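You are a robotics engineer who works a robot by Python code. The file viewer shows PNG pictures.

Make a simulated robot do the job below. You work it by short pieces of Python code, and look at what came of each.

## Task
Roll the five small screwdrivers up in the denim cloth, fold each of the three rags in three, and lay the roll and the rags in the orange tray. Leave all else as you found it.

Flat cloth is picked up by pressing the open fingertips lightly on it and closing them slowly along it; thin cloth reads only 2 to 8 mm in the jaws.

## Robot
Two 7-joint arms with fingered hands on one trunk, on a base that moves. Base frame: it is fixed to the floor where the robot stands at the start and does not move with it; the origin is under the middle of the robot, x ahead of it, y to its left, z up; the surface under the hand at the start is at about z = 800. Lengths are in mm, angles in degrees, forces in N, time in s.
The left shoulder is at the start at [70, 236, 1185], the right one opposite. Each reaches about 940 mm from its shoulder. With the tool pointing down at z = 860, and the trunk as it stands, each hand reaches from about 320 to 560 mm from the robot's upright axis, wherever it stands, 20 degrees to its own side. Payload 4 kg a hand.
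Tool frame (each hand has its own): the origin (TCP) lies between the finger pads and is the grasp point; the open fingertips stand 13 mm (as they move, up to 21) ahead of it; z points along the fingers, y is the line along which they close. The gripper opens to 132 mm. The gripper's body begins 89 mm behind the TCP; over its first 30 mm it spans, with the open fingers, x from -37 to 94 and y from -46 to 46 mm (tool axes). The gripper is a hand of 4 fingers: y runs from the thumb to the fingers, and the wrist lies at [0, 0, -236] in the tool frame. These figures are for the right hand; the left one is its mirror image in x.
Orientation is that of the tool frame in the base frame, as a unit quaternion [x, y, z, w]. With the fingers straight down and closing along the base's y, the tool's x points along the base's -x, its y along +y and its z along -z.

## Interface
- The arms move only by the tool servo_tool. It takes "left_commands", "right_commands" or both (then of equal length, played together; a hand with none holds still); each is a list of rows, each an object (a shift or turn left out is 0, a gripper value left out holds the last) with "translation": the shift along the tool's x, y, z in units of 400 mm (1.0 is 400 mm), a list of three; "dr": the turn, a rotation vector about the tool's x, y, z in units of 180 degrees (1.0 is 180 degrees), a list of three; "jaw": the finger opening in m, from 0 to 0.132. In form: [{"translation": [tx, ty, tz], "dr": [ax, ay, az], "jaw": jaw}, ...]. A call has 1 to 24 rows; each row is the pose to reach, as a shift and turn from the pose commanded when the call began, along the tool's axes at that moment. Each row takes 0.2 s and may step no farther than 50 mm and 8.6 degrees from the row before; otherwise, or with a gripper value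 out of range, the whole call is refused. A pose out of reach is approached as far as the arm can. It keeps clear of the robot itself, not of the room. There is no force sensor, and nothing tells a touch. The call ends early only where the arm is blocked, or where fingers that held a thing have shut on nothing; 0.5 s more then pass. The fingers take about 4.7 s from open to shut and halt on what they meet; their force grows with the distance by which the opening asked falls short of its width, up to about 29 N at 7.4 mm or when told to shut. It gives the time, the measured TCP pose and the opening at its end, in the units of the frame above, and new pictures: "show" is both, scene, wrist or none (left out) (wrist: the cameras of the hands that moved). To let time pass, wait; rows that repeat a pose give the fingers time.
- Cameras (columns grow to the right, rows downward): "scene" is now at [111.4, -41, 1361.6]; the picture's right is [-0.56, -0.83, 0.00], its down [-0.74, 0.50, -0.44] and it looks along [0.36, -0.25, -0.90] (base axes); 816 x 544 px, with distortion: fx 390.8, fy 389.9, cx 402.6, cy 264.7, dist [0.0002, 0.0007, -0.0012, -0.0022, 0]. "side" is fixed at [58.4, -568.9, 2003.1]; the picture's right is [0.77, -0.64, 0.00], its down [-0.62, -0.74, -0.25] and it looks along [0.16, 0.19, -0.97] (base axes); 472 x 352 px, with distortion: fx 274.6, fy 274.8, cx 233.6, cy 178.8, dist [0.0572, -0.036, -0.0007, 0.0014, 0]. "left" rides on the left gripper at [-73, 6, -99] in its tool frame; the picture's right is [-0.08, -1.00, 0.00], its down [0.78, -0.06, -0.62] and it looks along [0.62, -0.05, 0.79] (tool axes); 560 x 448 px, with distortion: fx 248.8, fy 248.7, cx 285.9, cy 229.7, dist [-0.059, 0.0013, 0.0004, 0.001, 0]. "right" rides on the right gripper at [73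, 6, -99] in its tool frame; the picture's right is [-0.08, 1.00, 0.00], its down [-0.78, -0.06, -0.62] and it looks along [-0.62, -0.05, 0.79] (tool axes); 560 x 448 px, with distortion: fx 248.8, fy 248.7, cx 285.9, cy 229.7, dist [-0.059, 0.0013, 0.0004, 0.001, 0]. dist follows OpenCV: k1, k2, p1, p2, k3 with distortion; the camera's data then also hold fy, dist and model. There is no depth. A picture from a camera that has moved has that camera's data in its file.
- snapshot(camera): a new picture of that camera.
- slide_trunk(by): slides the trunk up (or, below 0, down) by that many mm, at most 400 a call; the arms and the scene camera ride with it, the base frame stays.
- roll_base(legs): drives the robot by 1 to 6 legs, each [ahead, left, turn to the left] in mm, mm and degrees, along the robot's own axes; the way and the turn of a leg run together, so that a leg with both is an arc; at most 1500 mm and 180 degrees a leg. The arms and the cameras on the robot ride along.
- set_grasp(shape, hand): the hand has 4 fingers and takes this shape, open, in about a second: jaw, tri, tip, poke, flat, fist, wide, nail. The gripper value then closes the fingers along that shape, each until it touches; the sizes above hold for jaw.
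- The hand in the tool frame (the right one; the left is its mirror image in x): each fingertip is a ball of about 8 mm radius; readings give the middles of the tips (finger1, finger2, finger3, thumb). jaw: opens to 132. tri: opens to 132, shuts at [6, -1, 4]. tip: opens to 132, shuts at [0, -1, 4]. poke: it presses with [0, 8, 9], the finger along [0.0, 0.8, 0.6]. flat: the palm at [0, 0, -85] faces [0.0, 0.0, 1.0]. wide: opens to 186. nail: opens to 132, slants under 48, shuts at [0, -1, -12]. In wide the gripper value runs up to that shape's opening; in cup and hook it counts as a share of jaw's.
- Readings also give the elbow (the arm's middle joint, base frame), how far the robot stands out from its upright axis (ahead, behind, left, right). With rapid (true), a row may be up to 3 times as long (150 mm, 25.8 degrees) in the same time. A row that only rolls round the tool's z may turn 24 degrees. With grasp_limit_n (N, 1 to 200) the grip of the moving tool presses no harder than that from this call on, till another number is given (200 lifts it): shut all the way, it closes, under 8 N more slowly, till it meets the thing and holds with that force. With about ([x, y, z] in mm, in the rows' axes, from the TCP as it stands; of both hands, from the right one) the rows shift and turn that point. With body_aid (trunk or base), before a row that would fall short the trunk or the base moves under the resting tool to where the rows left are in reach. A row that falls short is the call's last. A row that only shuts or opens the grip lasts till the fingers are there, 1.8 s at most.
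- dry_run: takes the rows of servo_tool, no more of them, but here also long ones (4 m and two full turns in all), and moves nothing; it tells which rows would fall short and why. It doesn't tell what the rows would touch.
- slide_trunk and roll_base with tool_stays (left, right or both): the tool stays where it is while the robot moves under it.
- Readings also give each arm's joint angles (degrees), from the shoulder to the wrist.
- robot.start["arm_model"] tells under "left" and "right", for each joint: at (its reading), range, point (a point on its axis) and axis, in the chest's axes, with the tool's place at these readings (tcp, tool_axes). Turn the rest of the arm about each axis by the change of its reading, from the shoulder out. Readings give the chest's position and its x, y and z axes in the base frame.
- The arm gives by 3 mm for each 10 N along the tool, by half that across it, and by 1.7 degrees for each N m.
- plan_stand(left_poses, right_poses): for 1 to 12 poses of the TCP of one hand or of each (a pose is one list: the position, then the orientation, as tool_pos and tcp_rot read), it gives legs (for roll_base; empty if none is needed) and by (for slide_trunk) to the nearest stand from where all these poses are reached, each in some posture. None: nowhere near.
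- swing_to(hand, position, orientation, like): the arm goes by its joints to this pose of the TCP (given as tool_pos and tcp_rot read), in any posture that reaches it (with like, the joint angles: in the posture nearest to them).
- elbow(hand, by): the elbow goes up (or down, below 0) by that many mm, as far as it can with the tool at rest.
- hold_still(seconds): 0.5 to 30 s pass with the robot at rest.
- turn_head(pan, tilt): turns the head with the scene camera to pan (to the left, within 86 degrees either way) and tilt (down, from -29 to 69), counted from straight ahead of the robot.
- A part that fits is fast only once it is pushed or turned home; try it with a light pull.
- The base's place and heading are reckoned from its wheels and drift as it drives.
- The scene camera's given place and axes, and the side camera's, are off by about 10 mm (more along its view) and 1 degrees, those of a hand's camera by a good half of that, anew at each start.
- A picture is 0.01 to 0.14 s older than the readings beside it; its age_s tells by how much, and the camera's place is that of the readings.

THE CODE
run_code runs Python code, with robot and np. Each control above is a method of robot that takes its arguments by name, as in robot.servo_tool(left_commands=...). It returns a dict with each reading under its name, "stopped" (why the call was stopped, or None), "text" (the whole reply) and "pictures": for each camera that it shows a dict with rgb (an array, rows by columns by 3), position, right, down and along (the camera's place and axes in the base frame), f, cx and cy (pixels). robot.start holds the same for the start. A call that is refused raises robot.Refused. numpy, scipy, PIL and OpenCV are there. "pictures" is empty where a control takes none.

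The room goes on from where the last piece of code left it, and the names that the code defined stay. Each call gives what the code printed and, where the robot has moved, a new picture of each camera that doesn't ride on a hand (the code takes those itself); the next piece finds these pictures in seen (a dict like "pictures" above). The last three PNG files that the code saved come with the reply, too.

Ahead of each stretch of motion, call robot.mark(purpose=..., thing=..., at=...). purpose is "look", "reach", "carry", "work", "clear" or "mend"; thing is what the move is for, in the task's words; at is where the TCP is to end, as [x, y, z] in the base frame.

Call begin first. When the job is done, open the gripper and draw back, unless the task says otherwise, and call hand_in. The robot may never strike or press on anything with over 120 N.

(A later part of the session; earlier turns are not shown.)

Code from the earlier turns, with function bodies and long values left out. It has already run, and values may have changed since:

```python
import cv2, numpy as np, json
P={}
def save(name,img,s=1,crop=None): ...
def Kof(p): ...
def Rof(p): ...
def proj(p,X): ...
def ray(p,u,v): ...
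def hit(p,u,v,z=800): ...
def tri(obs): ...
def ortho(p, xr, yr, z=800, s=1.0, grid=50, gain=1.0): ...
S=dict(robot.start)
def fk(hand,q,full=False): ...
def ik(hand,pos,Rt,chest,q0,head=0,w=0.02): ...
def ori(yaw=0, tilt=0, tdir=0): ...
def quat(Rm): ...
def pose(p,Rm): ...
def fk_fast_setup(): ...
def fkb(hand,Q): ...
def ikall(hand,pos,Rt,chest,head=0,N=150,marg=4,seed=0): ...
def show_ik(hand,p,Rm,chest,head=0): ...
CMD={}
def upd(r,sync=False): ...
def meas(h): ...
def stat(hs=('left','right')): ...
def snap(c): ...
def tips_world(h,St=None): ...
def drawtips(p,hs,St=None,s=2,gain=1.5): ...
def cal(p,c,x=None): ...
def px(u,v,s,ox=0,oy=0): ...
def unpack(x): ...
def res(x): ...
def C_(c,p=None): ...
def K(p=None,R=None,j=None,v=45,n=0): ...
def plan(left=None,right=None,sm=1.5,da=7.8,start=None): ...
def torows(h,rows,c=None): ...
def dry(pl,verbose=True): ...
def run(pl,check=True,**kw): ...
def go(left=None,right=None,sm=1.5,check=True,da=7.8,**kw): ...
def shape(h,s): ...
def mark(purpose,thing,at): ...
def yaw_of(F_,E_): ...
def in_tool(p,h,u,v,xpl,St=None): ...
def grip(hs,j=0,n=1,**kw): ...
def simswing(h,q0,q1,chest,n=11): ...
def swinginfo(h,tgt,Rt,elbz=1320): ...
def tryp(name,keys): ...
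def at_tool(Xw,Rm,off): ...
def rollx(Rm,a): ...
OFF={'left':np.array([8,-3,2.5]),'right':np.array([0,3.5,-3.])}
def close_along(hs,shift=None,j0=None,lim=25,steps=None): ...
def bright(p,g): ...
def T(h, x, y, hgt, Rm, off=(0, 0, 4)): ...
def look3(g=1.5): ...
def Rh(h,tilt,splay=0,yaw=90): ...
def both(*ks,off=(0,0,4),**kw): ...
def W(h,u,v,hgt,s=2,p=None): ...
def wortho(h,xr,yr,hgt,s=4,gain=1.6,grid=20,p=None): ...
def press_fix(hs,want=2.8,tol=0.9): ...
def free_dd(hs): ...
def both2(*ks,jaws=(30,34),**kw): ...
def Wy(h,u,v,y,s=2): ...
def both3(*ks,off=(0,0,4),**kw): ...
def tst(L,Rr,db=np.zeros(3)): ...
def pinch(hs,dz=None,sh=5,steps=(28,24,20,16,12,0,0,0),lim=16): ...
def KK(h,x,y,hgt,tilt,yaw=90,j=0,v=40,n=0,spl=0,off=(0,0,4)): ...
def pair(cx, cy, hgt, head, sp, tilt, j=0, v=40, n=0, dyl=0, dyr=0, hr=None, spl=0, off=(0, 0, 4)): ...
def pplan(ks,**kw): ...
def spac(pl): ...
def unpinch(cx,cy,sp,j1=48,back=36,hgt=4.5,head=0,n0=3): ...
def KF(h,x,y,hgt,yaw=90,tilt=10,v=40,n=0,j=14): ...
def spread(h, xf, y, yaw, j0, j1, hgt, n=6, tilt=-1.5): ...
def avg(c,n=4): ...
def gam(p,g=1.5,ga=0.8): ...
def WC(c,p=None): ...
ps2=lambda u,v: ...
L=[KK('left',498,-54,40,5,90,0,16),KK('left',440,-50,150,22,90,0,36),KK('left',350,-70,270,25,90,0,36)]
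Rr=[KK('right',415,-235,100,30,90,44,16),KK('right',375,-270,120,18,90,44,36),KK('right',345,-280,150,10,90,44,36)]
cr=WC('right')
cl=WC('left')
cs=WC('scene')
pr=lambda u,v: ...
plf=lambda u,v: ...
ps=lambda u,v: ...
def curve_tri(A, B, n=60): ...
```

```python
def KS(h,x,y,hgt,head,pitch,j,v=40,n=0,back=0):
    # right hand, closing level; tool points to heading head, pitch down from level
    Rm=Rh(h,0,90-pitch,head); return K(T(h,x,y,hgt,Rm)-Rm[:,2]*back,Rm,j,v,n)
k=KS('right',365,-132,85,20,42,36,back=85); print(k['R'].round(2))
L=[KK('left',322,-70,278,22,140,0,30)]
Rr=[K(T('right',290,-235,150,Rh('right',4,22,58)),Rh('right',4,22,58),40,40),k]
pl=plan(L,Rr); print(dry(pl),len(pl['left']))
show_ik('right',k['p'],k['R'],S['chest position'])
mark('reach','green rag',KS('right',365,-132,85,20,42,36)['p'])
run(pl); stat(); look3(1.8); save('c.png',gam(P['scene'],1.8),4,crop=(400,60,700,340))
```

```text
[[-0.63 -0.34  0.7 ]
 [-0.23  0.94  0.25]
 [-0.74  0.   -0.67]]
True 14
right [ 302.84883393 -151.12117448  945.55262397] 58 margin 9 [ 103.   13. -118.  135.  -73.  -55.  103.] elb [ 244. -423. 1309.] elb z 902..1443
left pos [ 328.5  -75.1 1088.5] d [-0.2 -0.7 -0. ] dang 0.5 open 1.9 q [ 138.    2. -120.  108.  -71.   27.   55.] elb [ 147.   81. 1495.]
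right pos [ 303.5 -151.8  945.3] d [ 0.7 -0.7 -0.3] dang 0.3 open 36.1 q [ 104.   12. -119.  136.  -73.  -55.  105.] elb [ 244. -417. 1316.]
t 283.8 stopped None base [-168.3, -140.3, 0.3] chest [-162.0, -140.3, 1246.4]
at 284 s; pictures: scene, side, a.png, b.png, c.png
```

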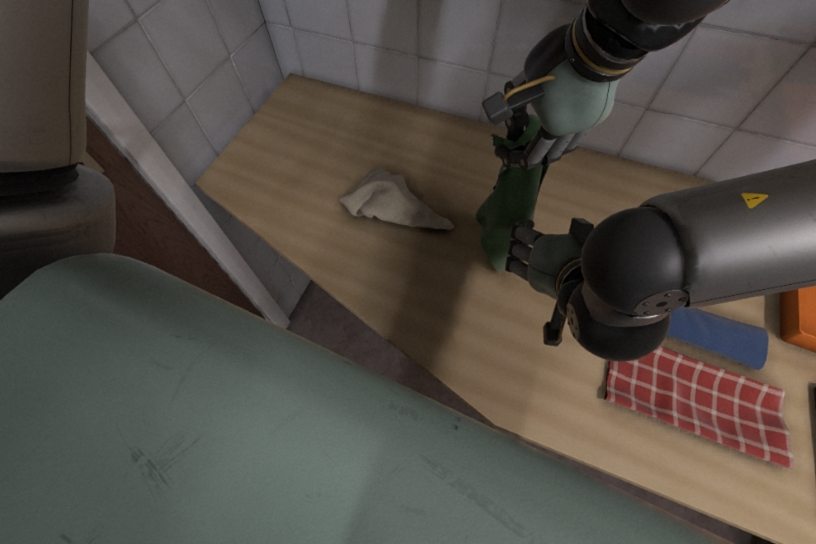

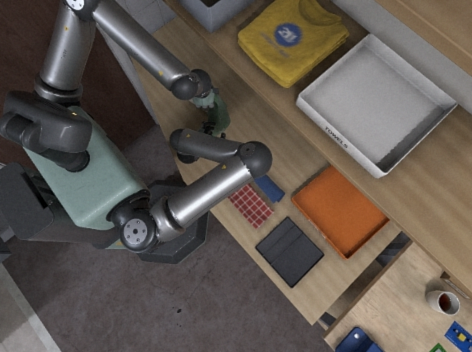

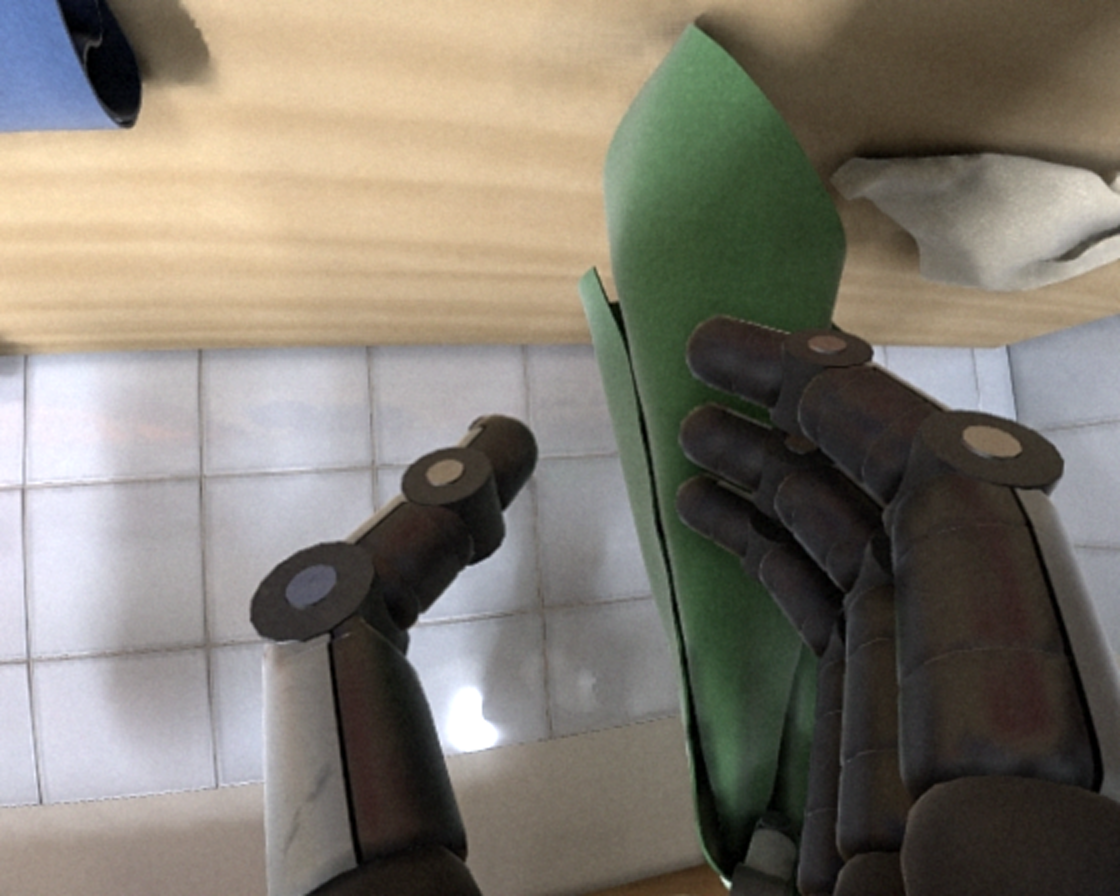

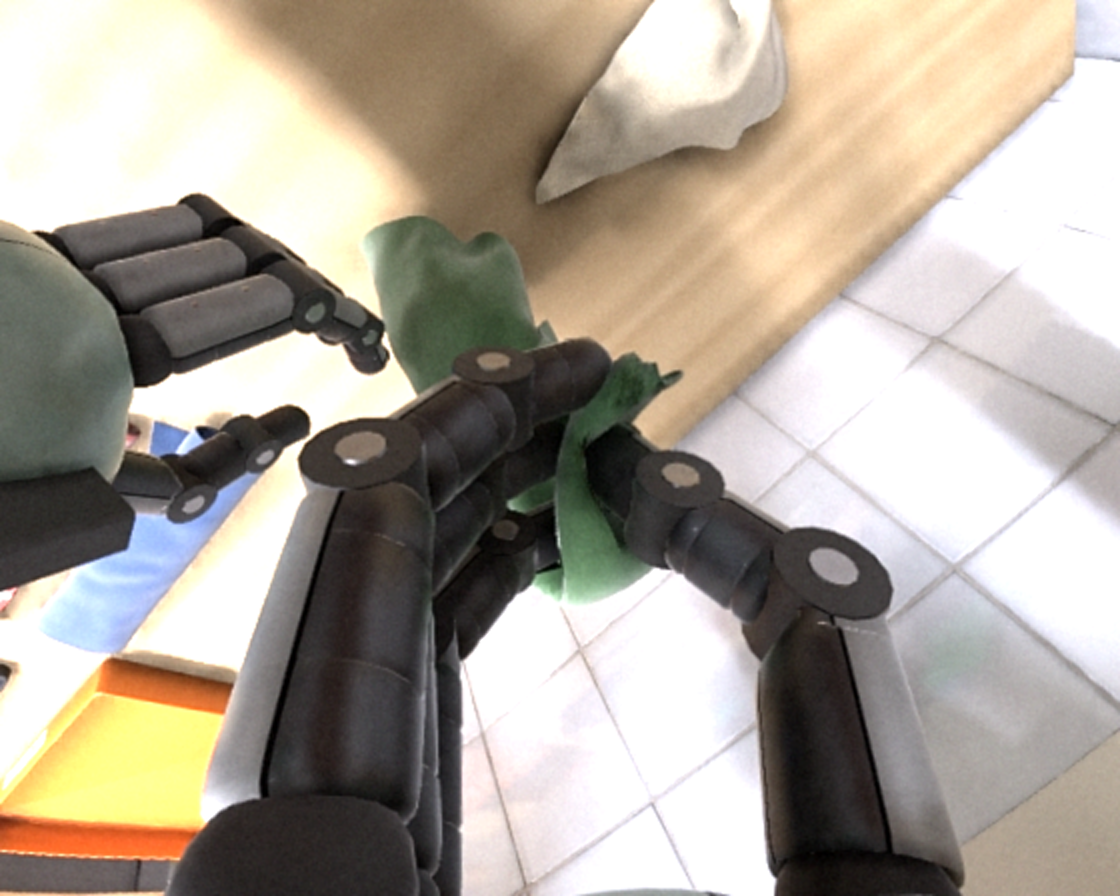

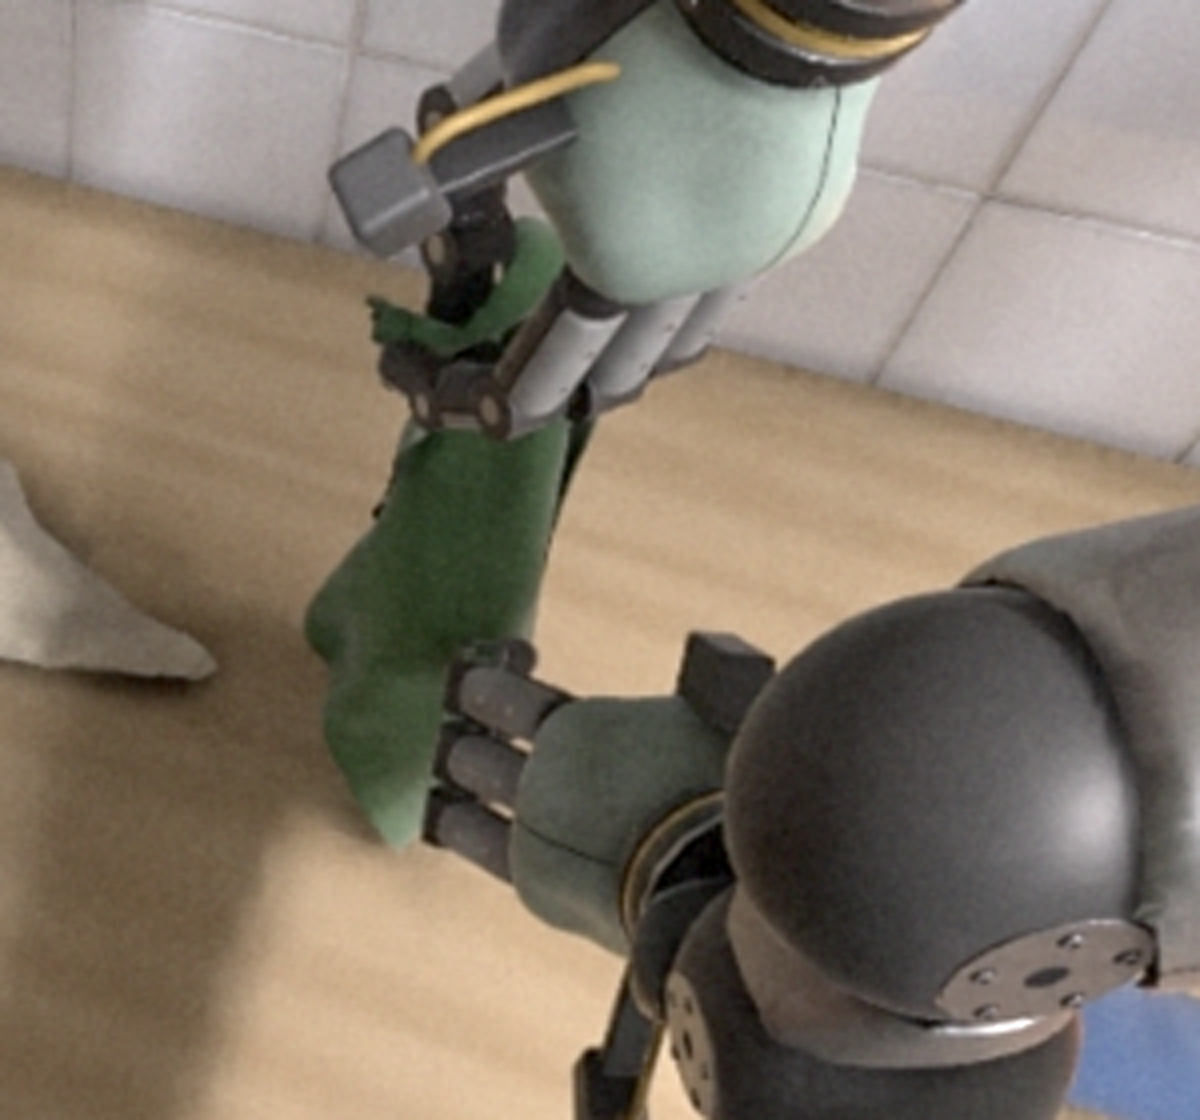

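```python
k=KS('right',299,-122,88,90,45,52,back=105)
L=[KK('left',335,-60,278,22,110,0,30),KK('left',350,-60,278,22,45,0,30)]
Rr=[KS('right',299,-140,88,50,45,52,back=115),k]
pl=plan(L,Rr); print(dry(pl),len(pl['left']))
mark('reach','green rag',KS('right',299,-122,88,90,45,52)['p'])
run(pl); stat(); look3(1.8); save('c.png',gam(P['scene'],1.8),4,crop=(400,60,700,340))
```

```text
DRY 14 right hand would fall short: row 3, 4, 5, 6 (row 3: joint 4 at its end (1 is at the shoulder); short by 5.0 mm and 2.0 degrees; another posture of the arm reaches the last pose; with body_aid the robot looks for a place from which the rows are in reach)
left fingertips at the last pose, as now bent (base frame): [[370.0, -44.0, 1083.0], [350.0, -57.0, 1079.0], [339.0, -78.0, 1085.0], [360.0, -66.0, 1090.0]]
right fingertips at the last pose, as now bent (base frame): [[273.0, -209.0, 947.0], [273.0, -192.0, 963.0], [273.0, -176.0, 979.0], [326.0, -193.0, 964.0]]
False 14
DRY 14 right hand would fall short: row 3, 4, 5, 6 (row 3: joint 4 at its end (1 is at the shoulder); short by 5.0 mm and 2.0 degrees; another posture of the arm reaches the last pose; with body_aid the robot looks for a place from which the rows are in reach)
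left fingertips at the last pose, as now bent (base frame): [[370.0, -44.0, 1083.0], [350.0, -57.0, 1079.0], [339.0, -78.0, 1085.0], [360.0, -66.0, 1090.0]]
right fingertips at the last pose, as now bent (base frame): [[273.0, -209.0, 947.0], [273.0, -192.0, 963.0], [273.0, -176.0, 979.0], [326.0, -193.0, 964.0]]
Traceback (most recent call last):
  File "code118", line 6, in <module>
    run(pl); stat(); look3(1.8); save('c.png',gam(P['scene'],1.8),4,crop=(400,60,700,340))
    ~~~^^^^
  File "code10", line 41, in run
    if check and not dry(pl): raise RuntimeError('not in reach')
                              ^^^^^^^^^^^^^^^^^^^^^^^^^^^^^^^^^^
RuntimeError: not in reach
at 284 s; pictures: scene, side
```

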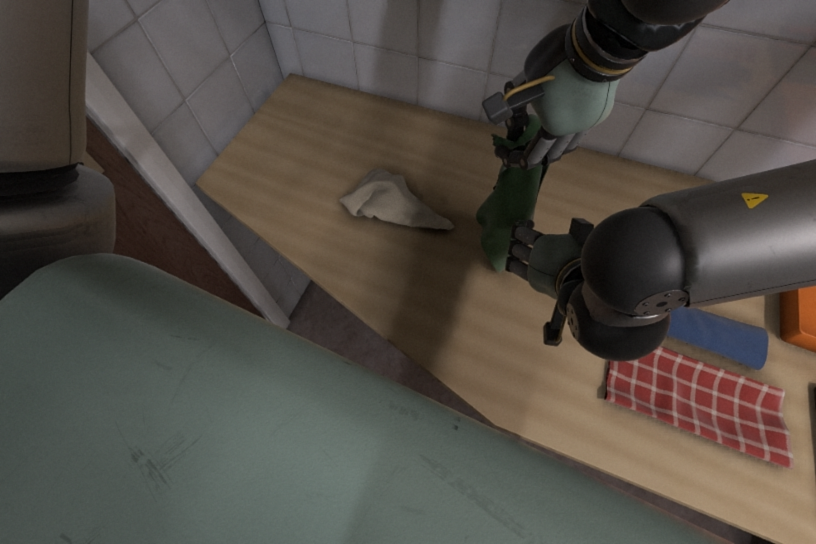

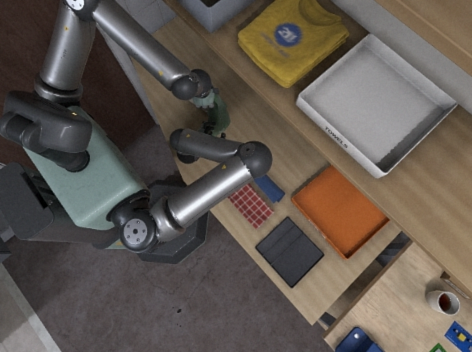

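```python
k=KS('right',304,-122,88,90,45,52,back=105)
L=[KK('left',338,-58,278,22,108,0,30),KK('left',355,-60,278,22,45,0,30)]
Rr=[KS('right',345,-140,88,52,47,52,back=95),k]
pl=plan(L,Rr); print(dry(pl),len(pl['left']))
run(pl); stat(); look3(1.8); save('c.png',gam(P['scene'],1.8),4,crop=(400,60,700,340))
```

```text
True 14
left pos [ 361.1  -62.9 1088.7] d [-0.5 -0.7  0.2] dang 0.4 open 0.8 q [ 138.   31. -127.  119.  -44.   16.  -46.] elb [ 123.  253. 1466.]
right pos [ 304.  -195.5  966.8] d [0.  0.1 0.7] dang 0.3 open 51.3 q [ 106.   52. -122.  119.  -27.   18.  -19.] elb [ 136. -632. 1296.]
t 287.2 stopped None base [-168.3, -140.3, 0.3] chest [-162.0, -140.2, 1245.8]
at 288 s; pictures: scene, side, a.png, b.png, c.png
```

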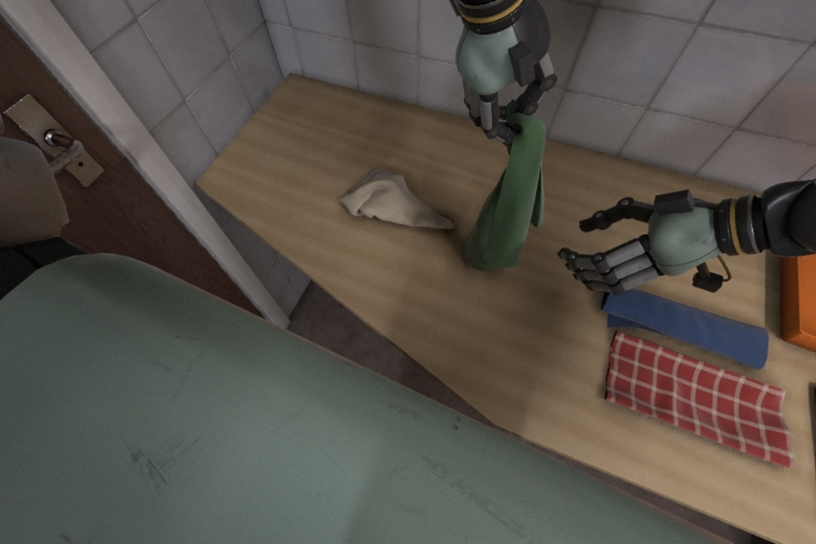

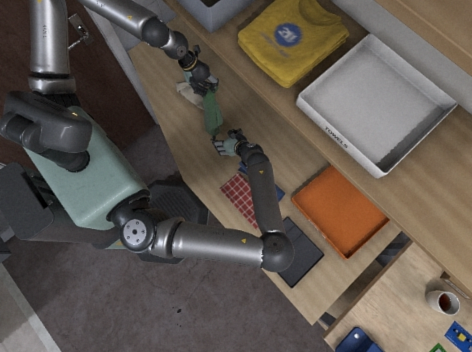

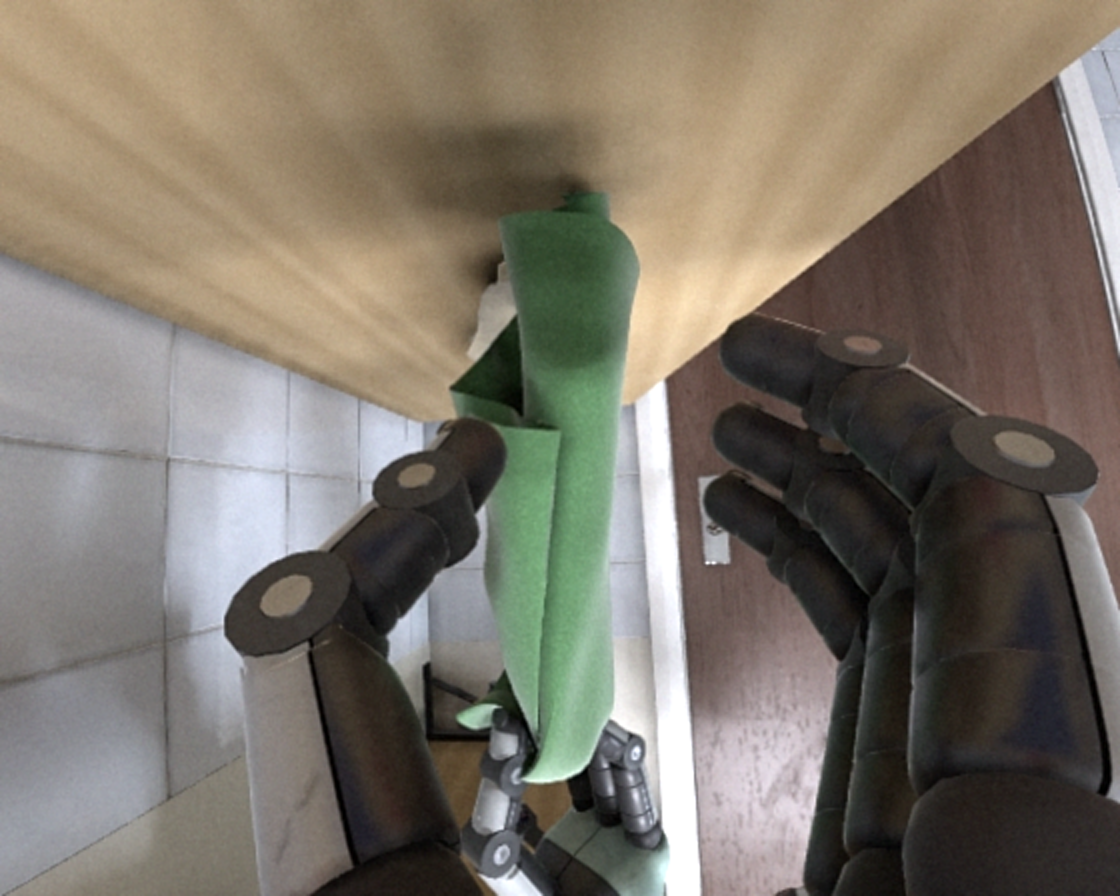

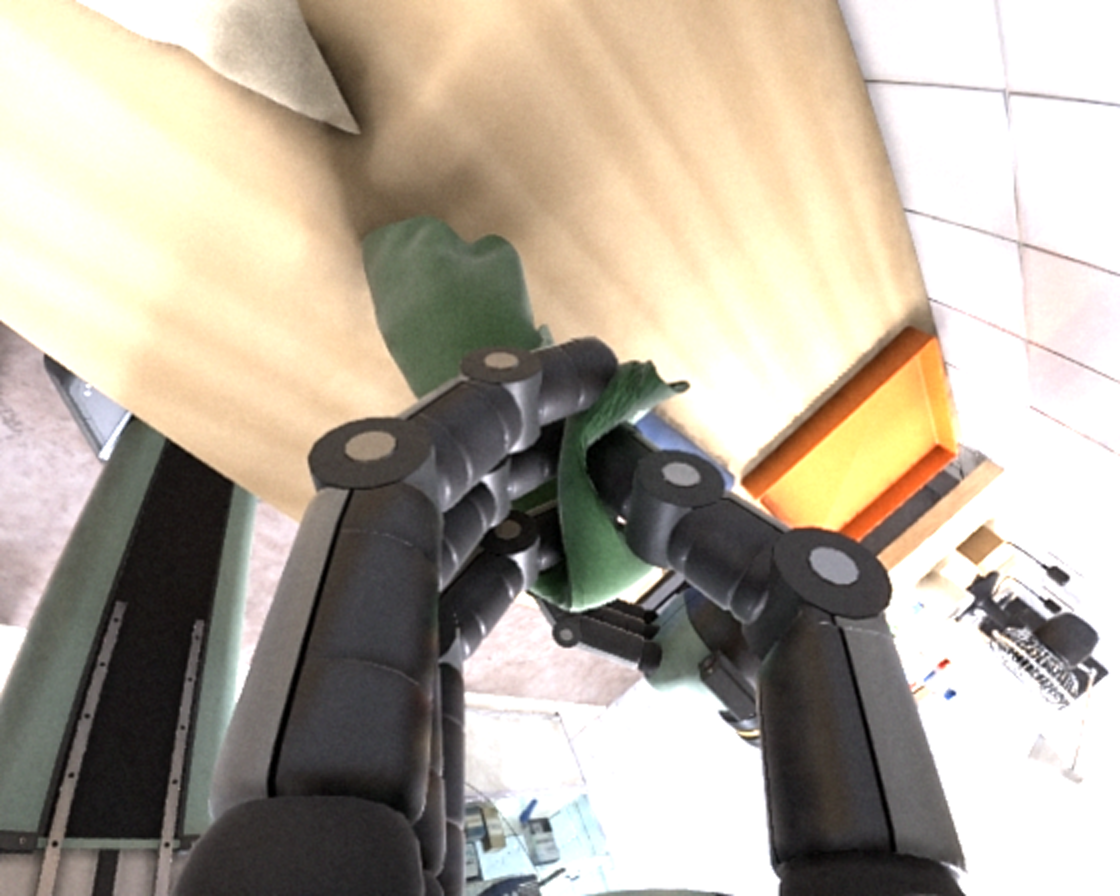

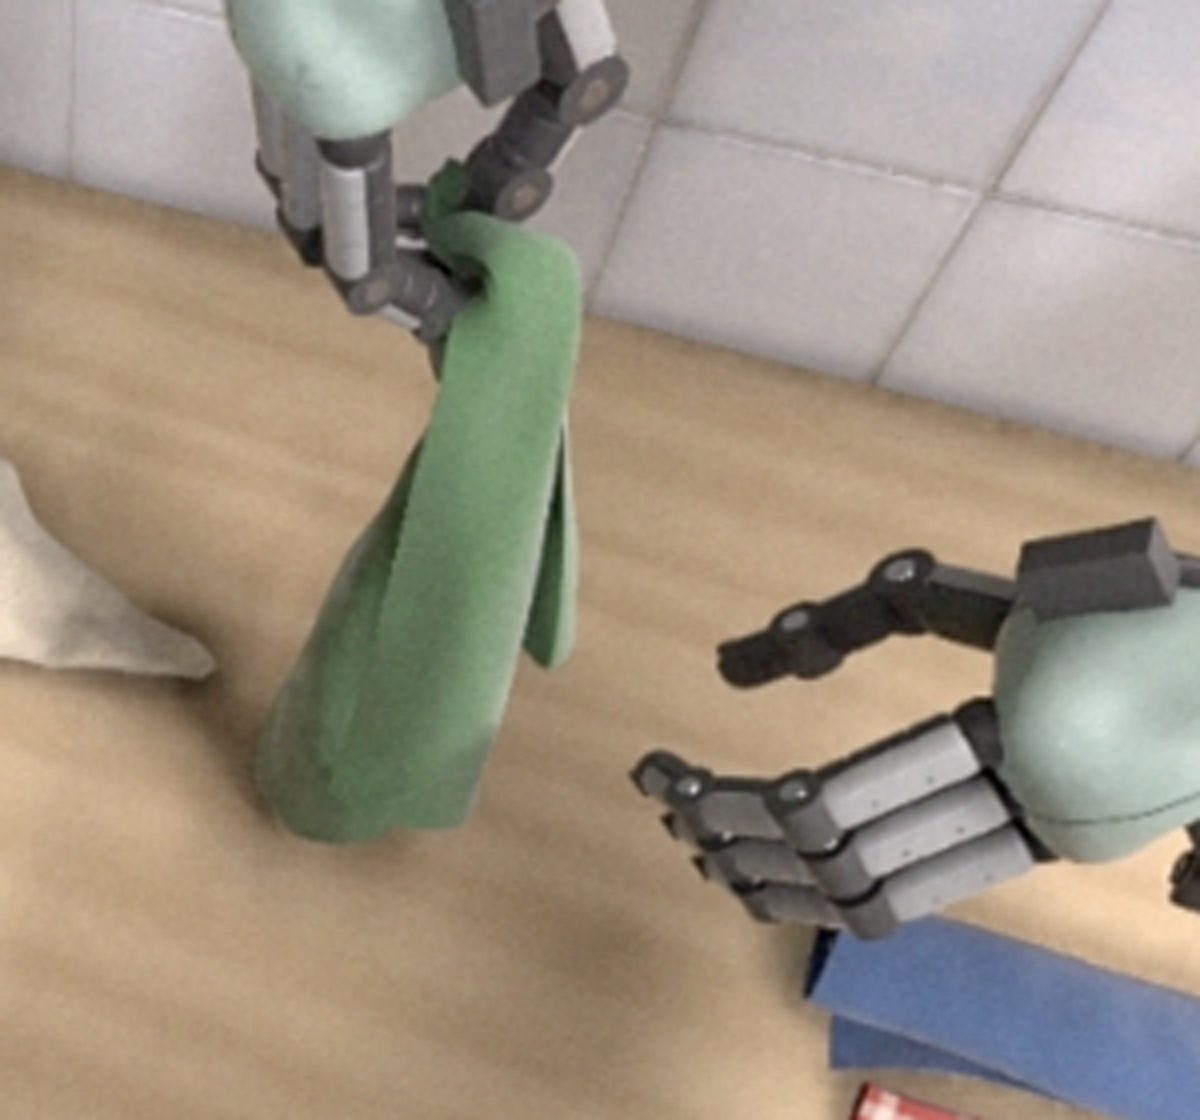

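```python
for c in('right','scene'): avg(c,5)
cr=WC('right'); cs=WC('scene')
# predicted from the earlier measurement, turned with the left hand
def rot(p,a=-45,o=(350,-70),n=(355,-60),dz=8):
    c,s=np.cos(np.radians(a)),np.sin(np.radians(a)); d=np.array(p[:2])-o
    return np.array([n[0]+c*d[0]-s*d[1],n[1]+s*d[0]+c*d[1],p[2]+dz])
pts=[rot(p) for p in[(321,-137,864),(322.5,-129,900),(350,-157.6,856.5),(365,-163,859.5),(375,-161,863),(382,-151,947)]]
print(np.round(pts))
def draw(c,pts,s,crop,g=2.2):
    im=cv2.resize(gam(c,g)[crop[1]:crop[3],crop[0]:crop[2]],None,fx=s,fy=s,interpolation=cv2.INTER_CUBIC)
    for i,X in enumerate(pts):
        u,v=(proj(c,np.array(X,float))[0]+.5-crop[:2])*s; cv2.circle(im,(int(u),int(v)),4,(255,0,0),1); cv2.putText(im,str(i),(int(u)+5,int(v)),0,0.5,(255,0,0),1)
    return im
save('a.png',draw(cr,pts,6,(200,75,350,240))); save('b.png',draw(cs,pts,9,(455,180,565,280)))
print(tri([(cr,*px(560,432,2)),(cs,*px(548,668,4,1600,240))]),tri([(cr,*px(500,218,2)),(cs,*px(467,826,4,1600,240))]),tri([(cr,*px(585,212,2)),(cs,*px(467,826,4,1600,240))]))
```

```text
[[ 287.  -87.  872.]
 [ 294.  -82.  908.]
 [ 293. -122.  864.]
 [ 300. -136.  868.]
 [ 308. -142.  871.]
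 [ 320. -140.  955.]]
(array([ 321.6, -137.3,  953.2]), array([2.1, 2.1])) (array([ 329.9, -132.9,  850.7]), array([13.1, 13.1])) (array([ 305.9, -134.9,  862.4]), array([1.2, 1.2]))
at 288 s; pictures: a.png, b.png
```

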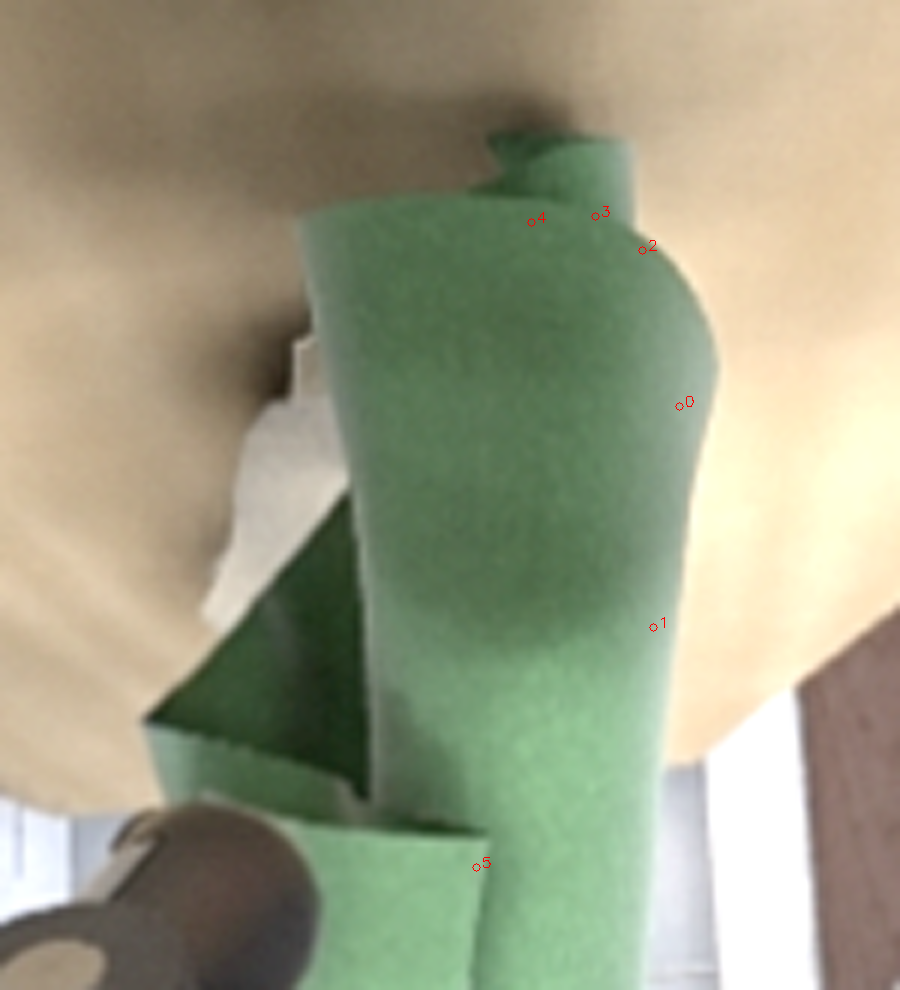

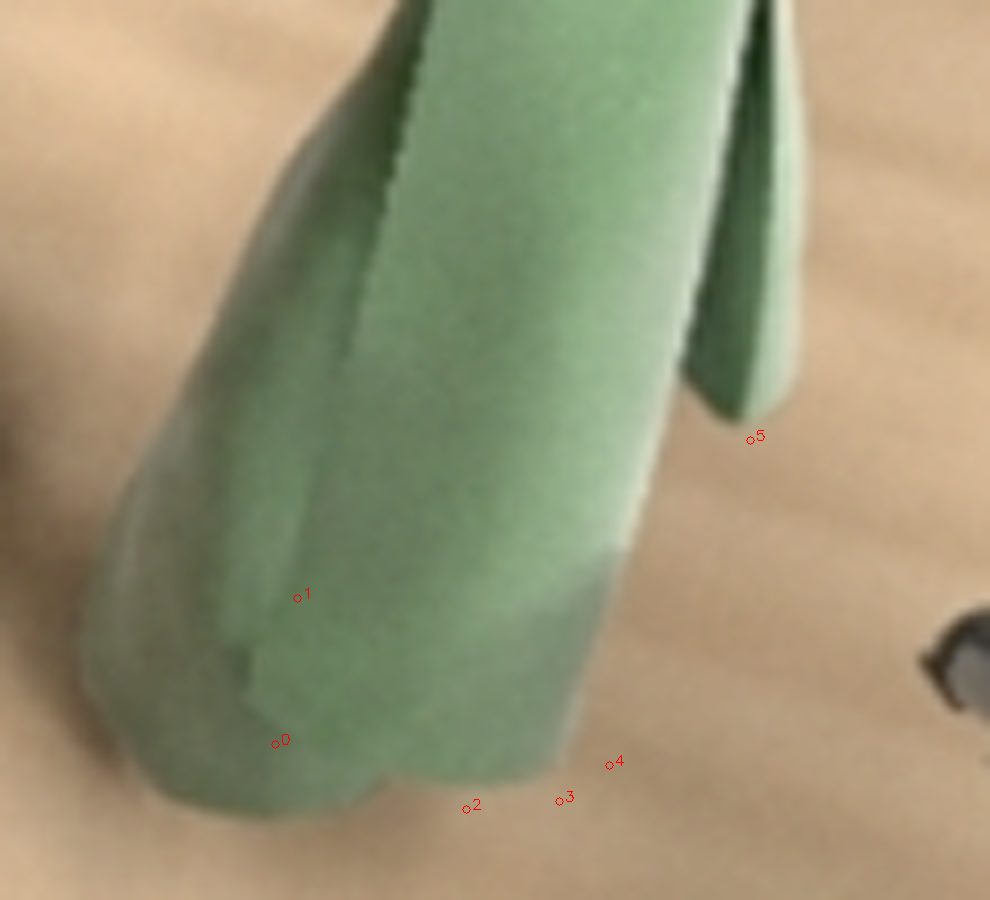

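```python
Rr=[KS('right',311,-112,84,90,45,64,back=55,v=25),KS('right',311,-112,84,90,45,64,v=18)]
go(right=Rr); stat(['right']); look3(1.8); save('c.png',gam(P['scene'],1.8),6,crop=(430,150,630,310))
```

```text
right pos [ 311.3 -111.2  888.1] d [0.3 0.1 0.3] dang 0.4 open 63.5 q [  94.   37. -121.  110.  -19.    8.  -18.] elb [ 201. -560. 1250.]
t 289.7 stopped None base [-168.3, -140.3, 0.3] chest [-161.8, -140.0, 1246.5]
at 290 s; pictures: scene, side, a.png, b.png, c.png
```

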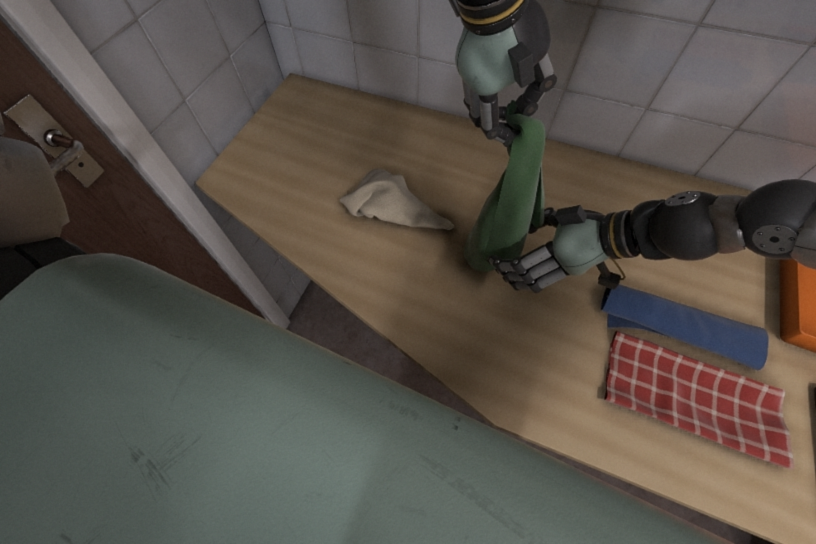

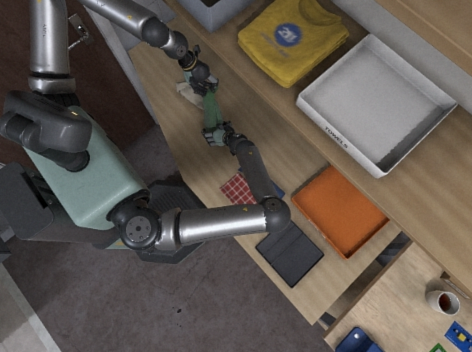

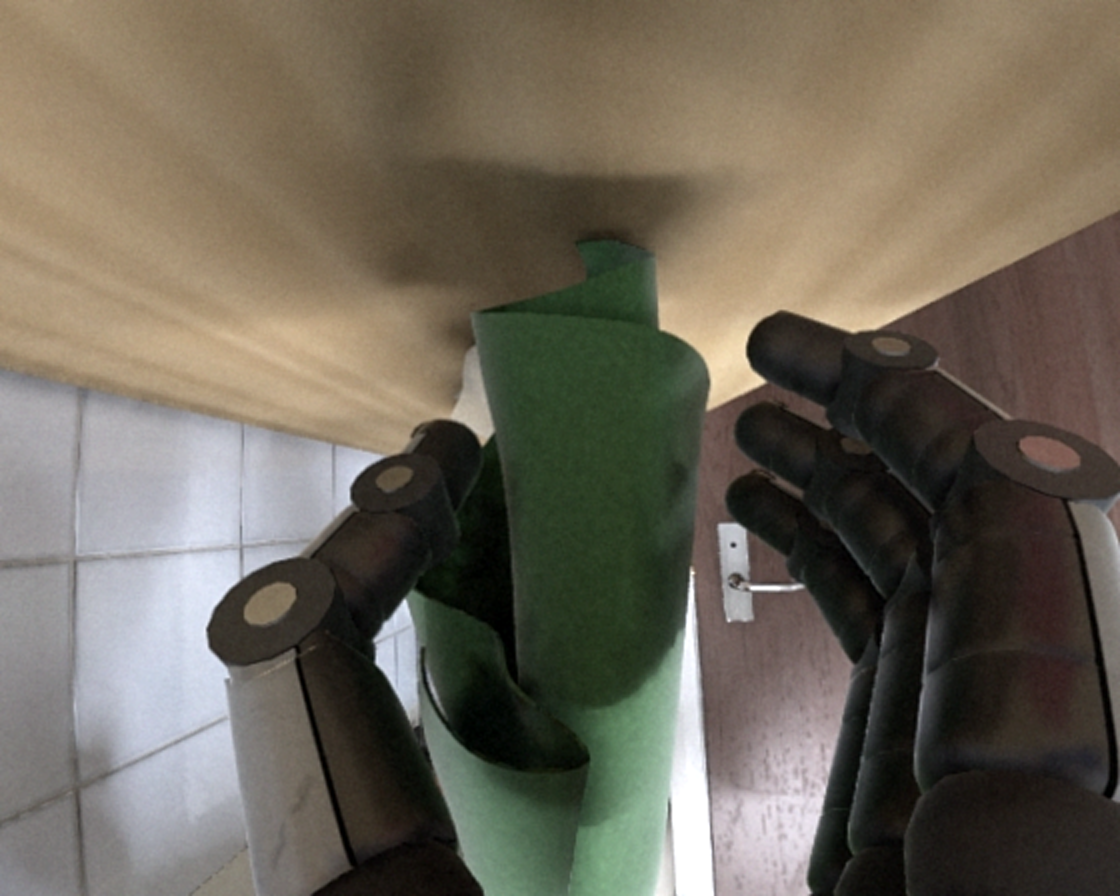

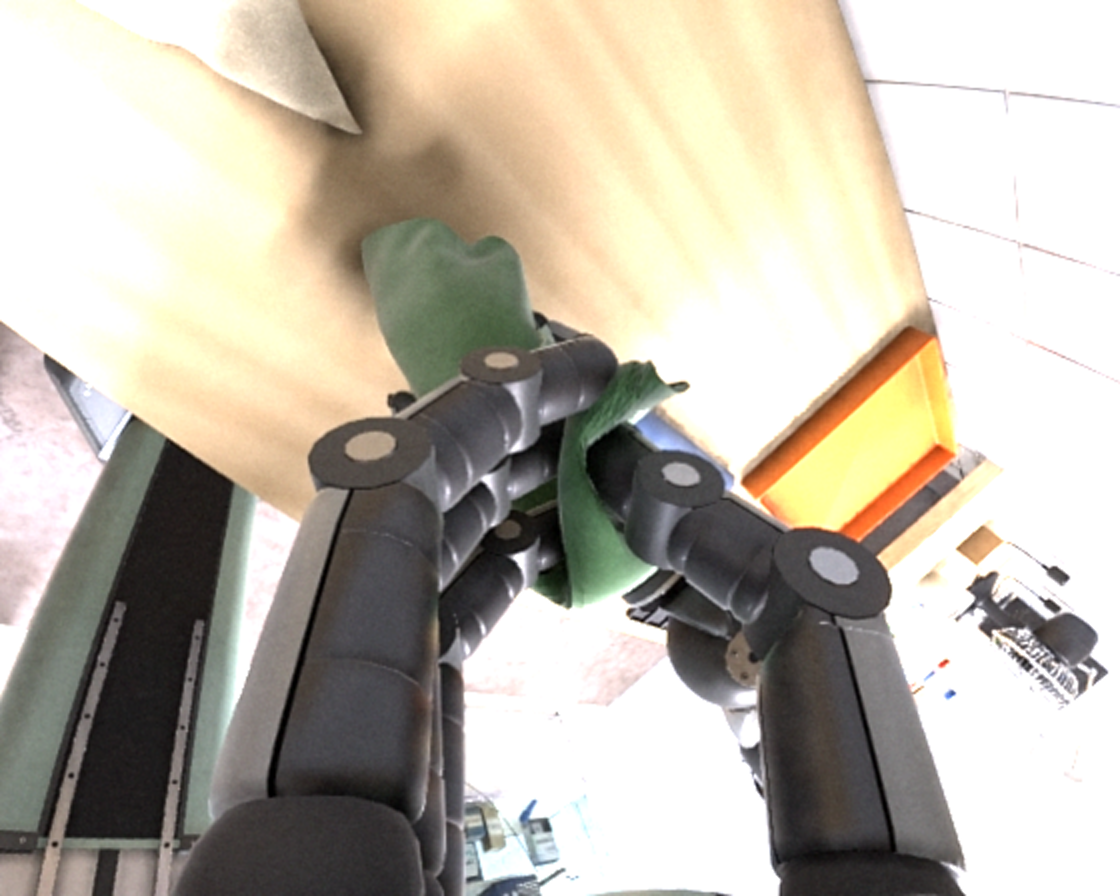

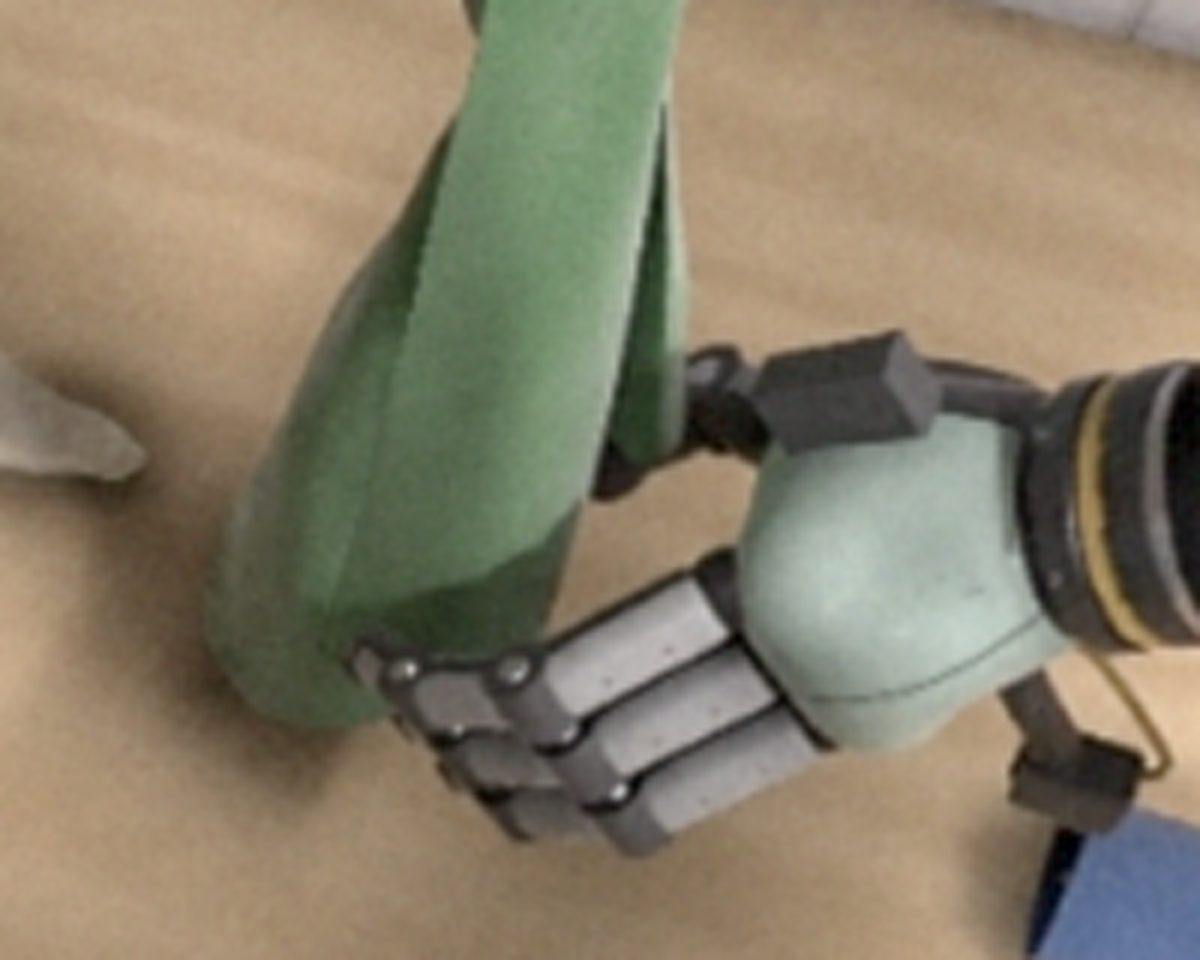

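```python
p,Rm=CMD['right']
run({'right':[(p,Rm,j) for j in(56,48,40,32,24,16,0,0)]},check=False,grasp_limit_n=14)
stat(['right']); look3(1.8); save('c.png',gam(P['scene'],1.8),6,crop=(430,150,630,310)); print(S['right_fingertips'])
```

```text
right pos [ 311.2 -111.6  888.1] d [ 0.2 -0.3  0.3] dang 0.4 open 10.6 q [  94.   37. -121.  110.  -19.    8.  -18.] elb [ 201. -560. 1250.]
t 293.0 stopped None base [-168.3, -140.3, 0.3] chest [-161.7, -140.1, 1246.5]
[[22.4, 10.0, 4.1], [-0.4, 13.4, 3.4], [-23.4, 9.3, 2.5], [-0.2, -5.4, -1.4]]
at 294 s; pictures: scene, side, a.png, b.png, c.png
```

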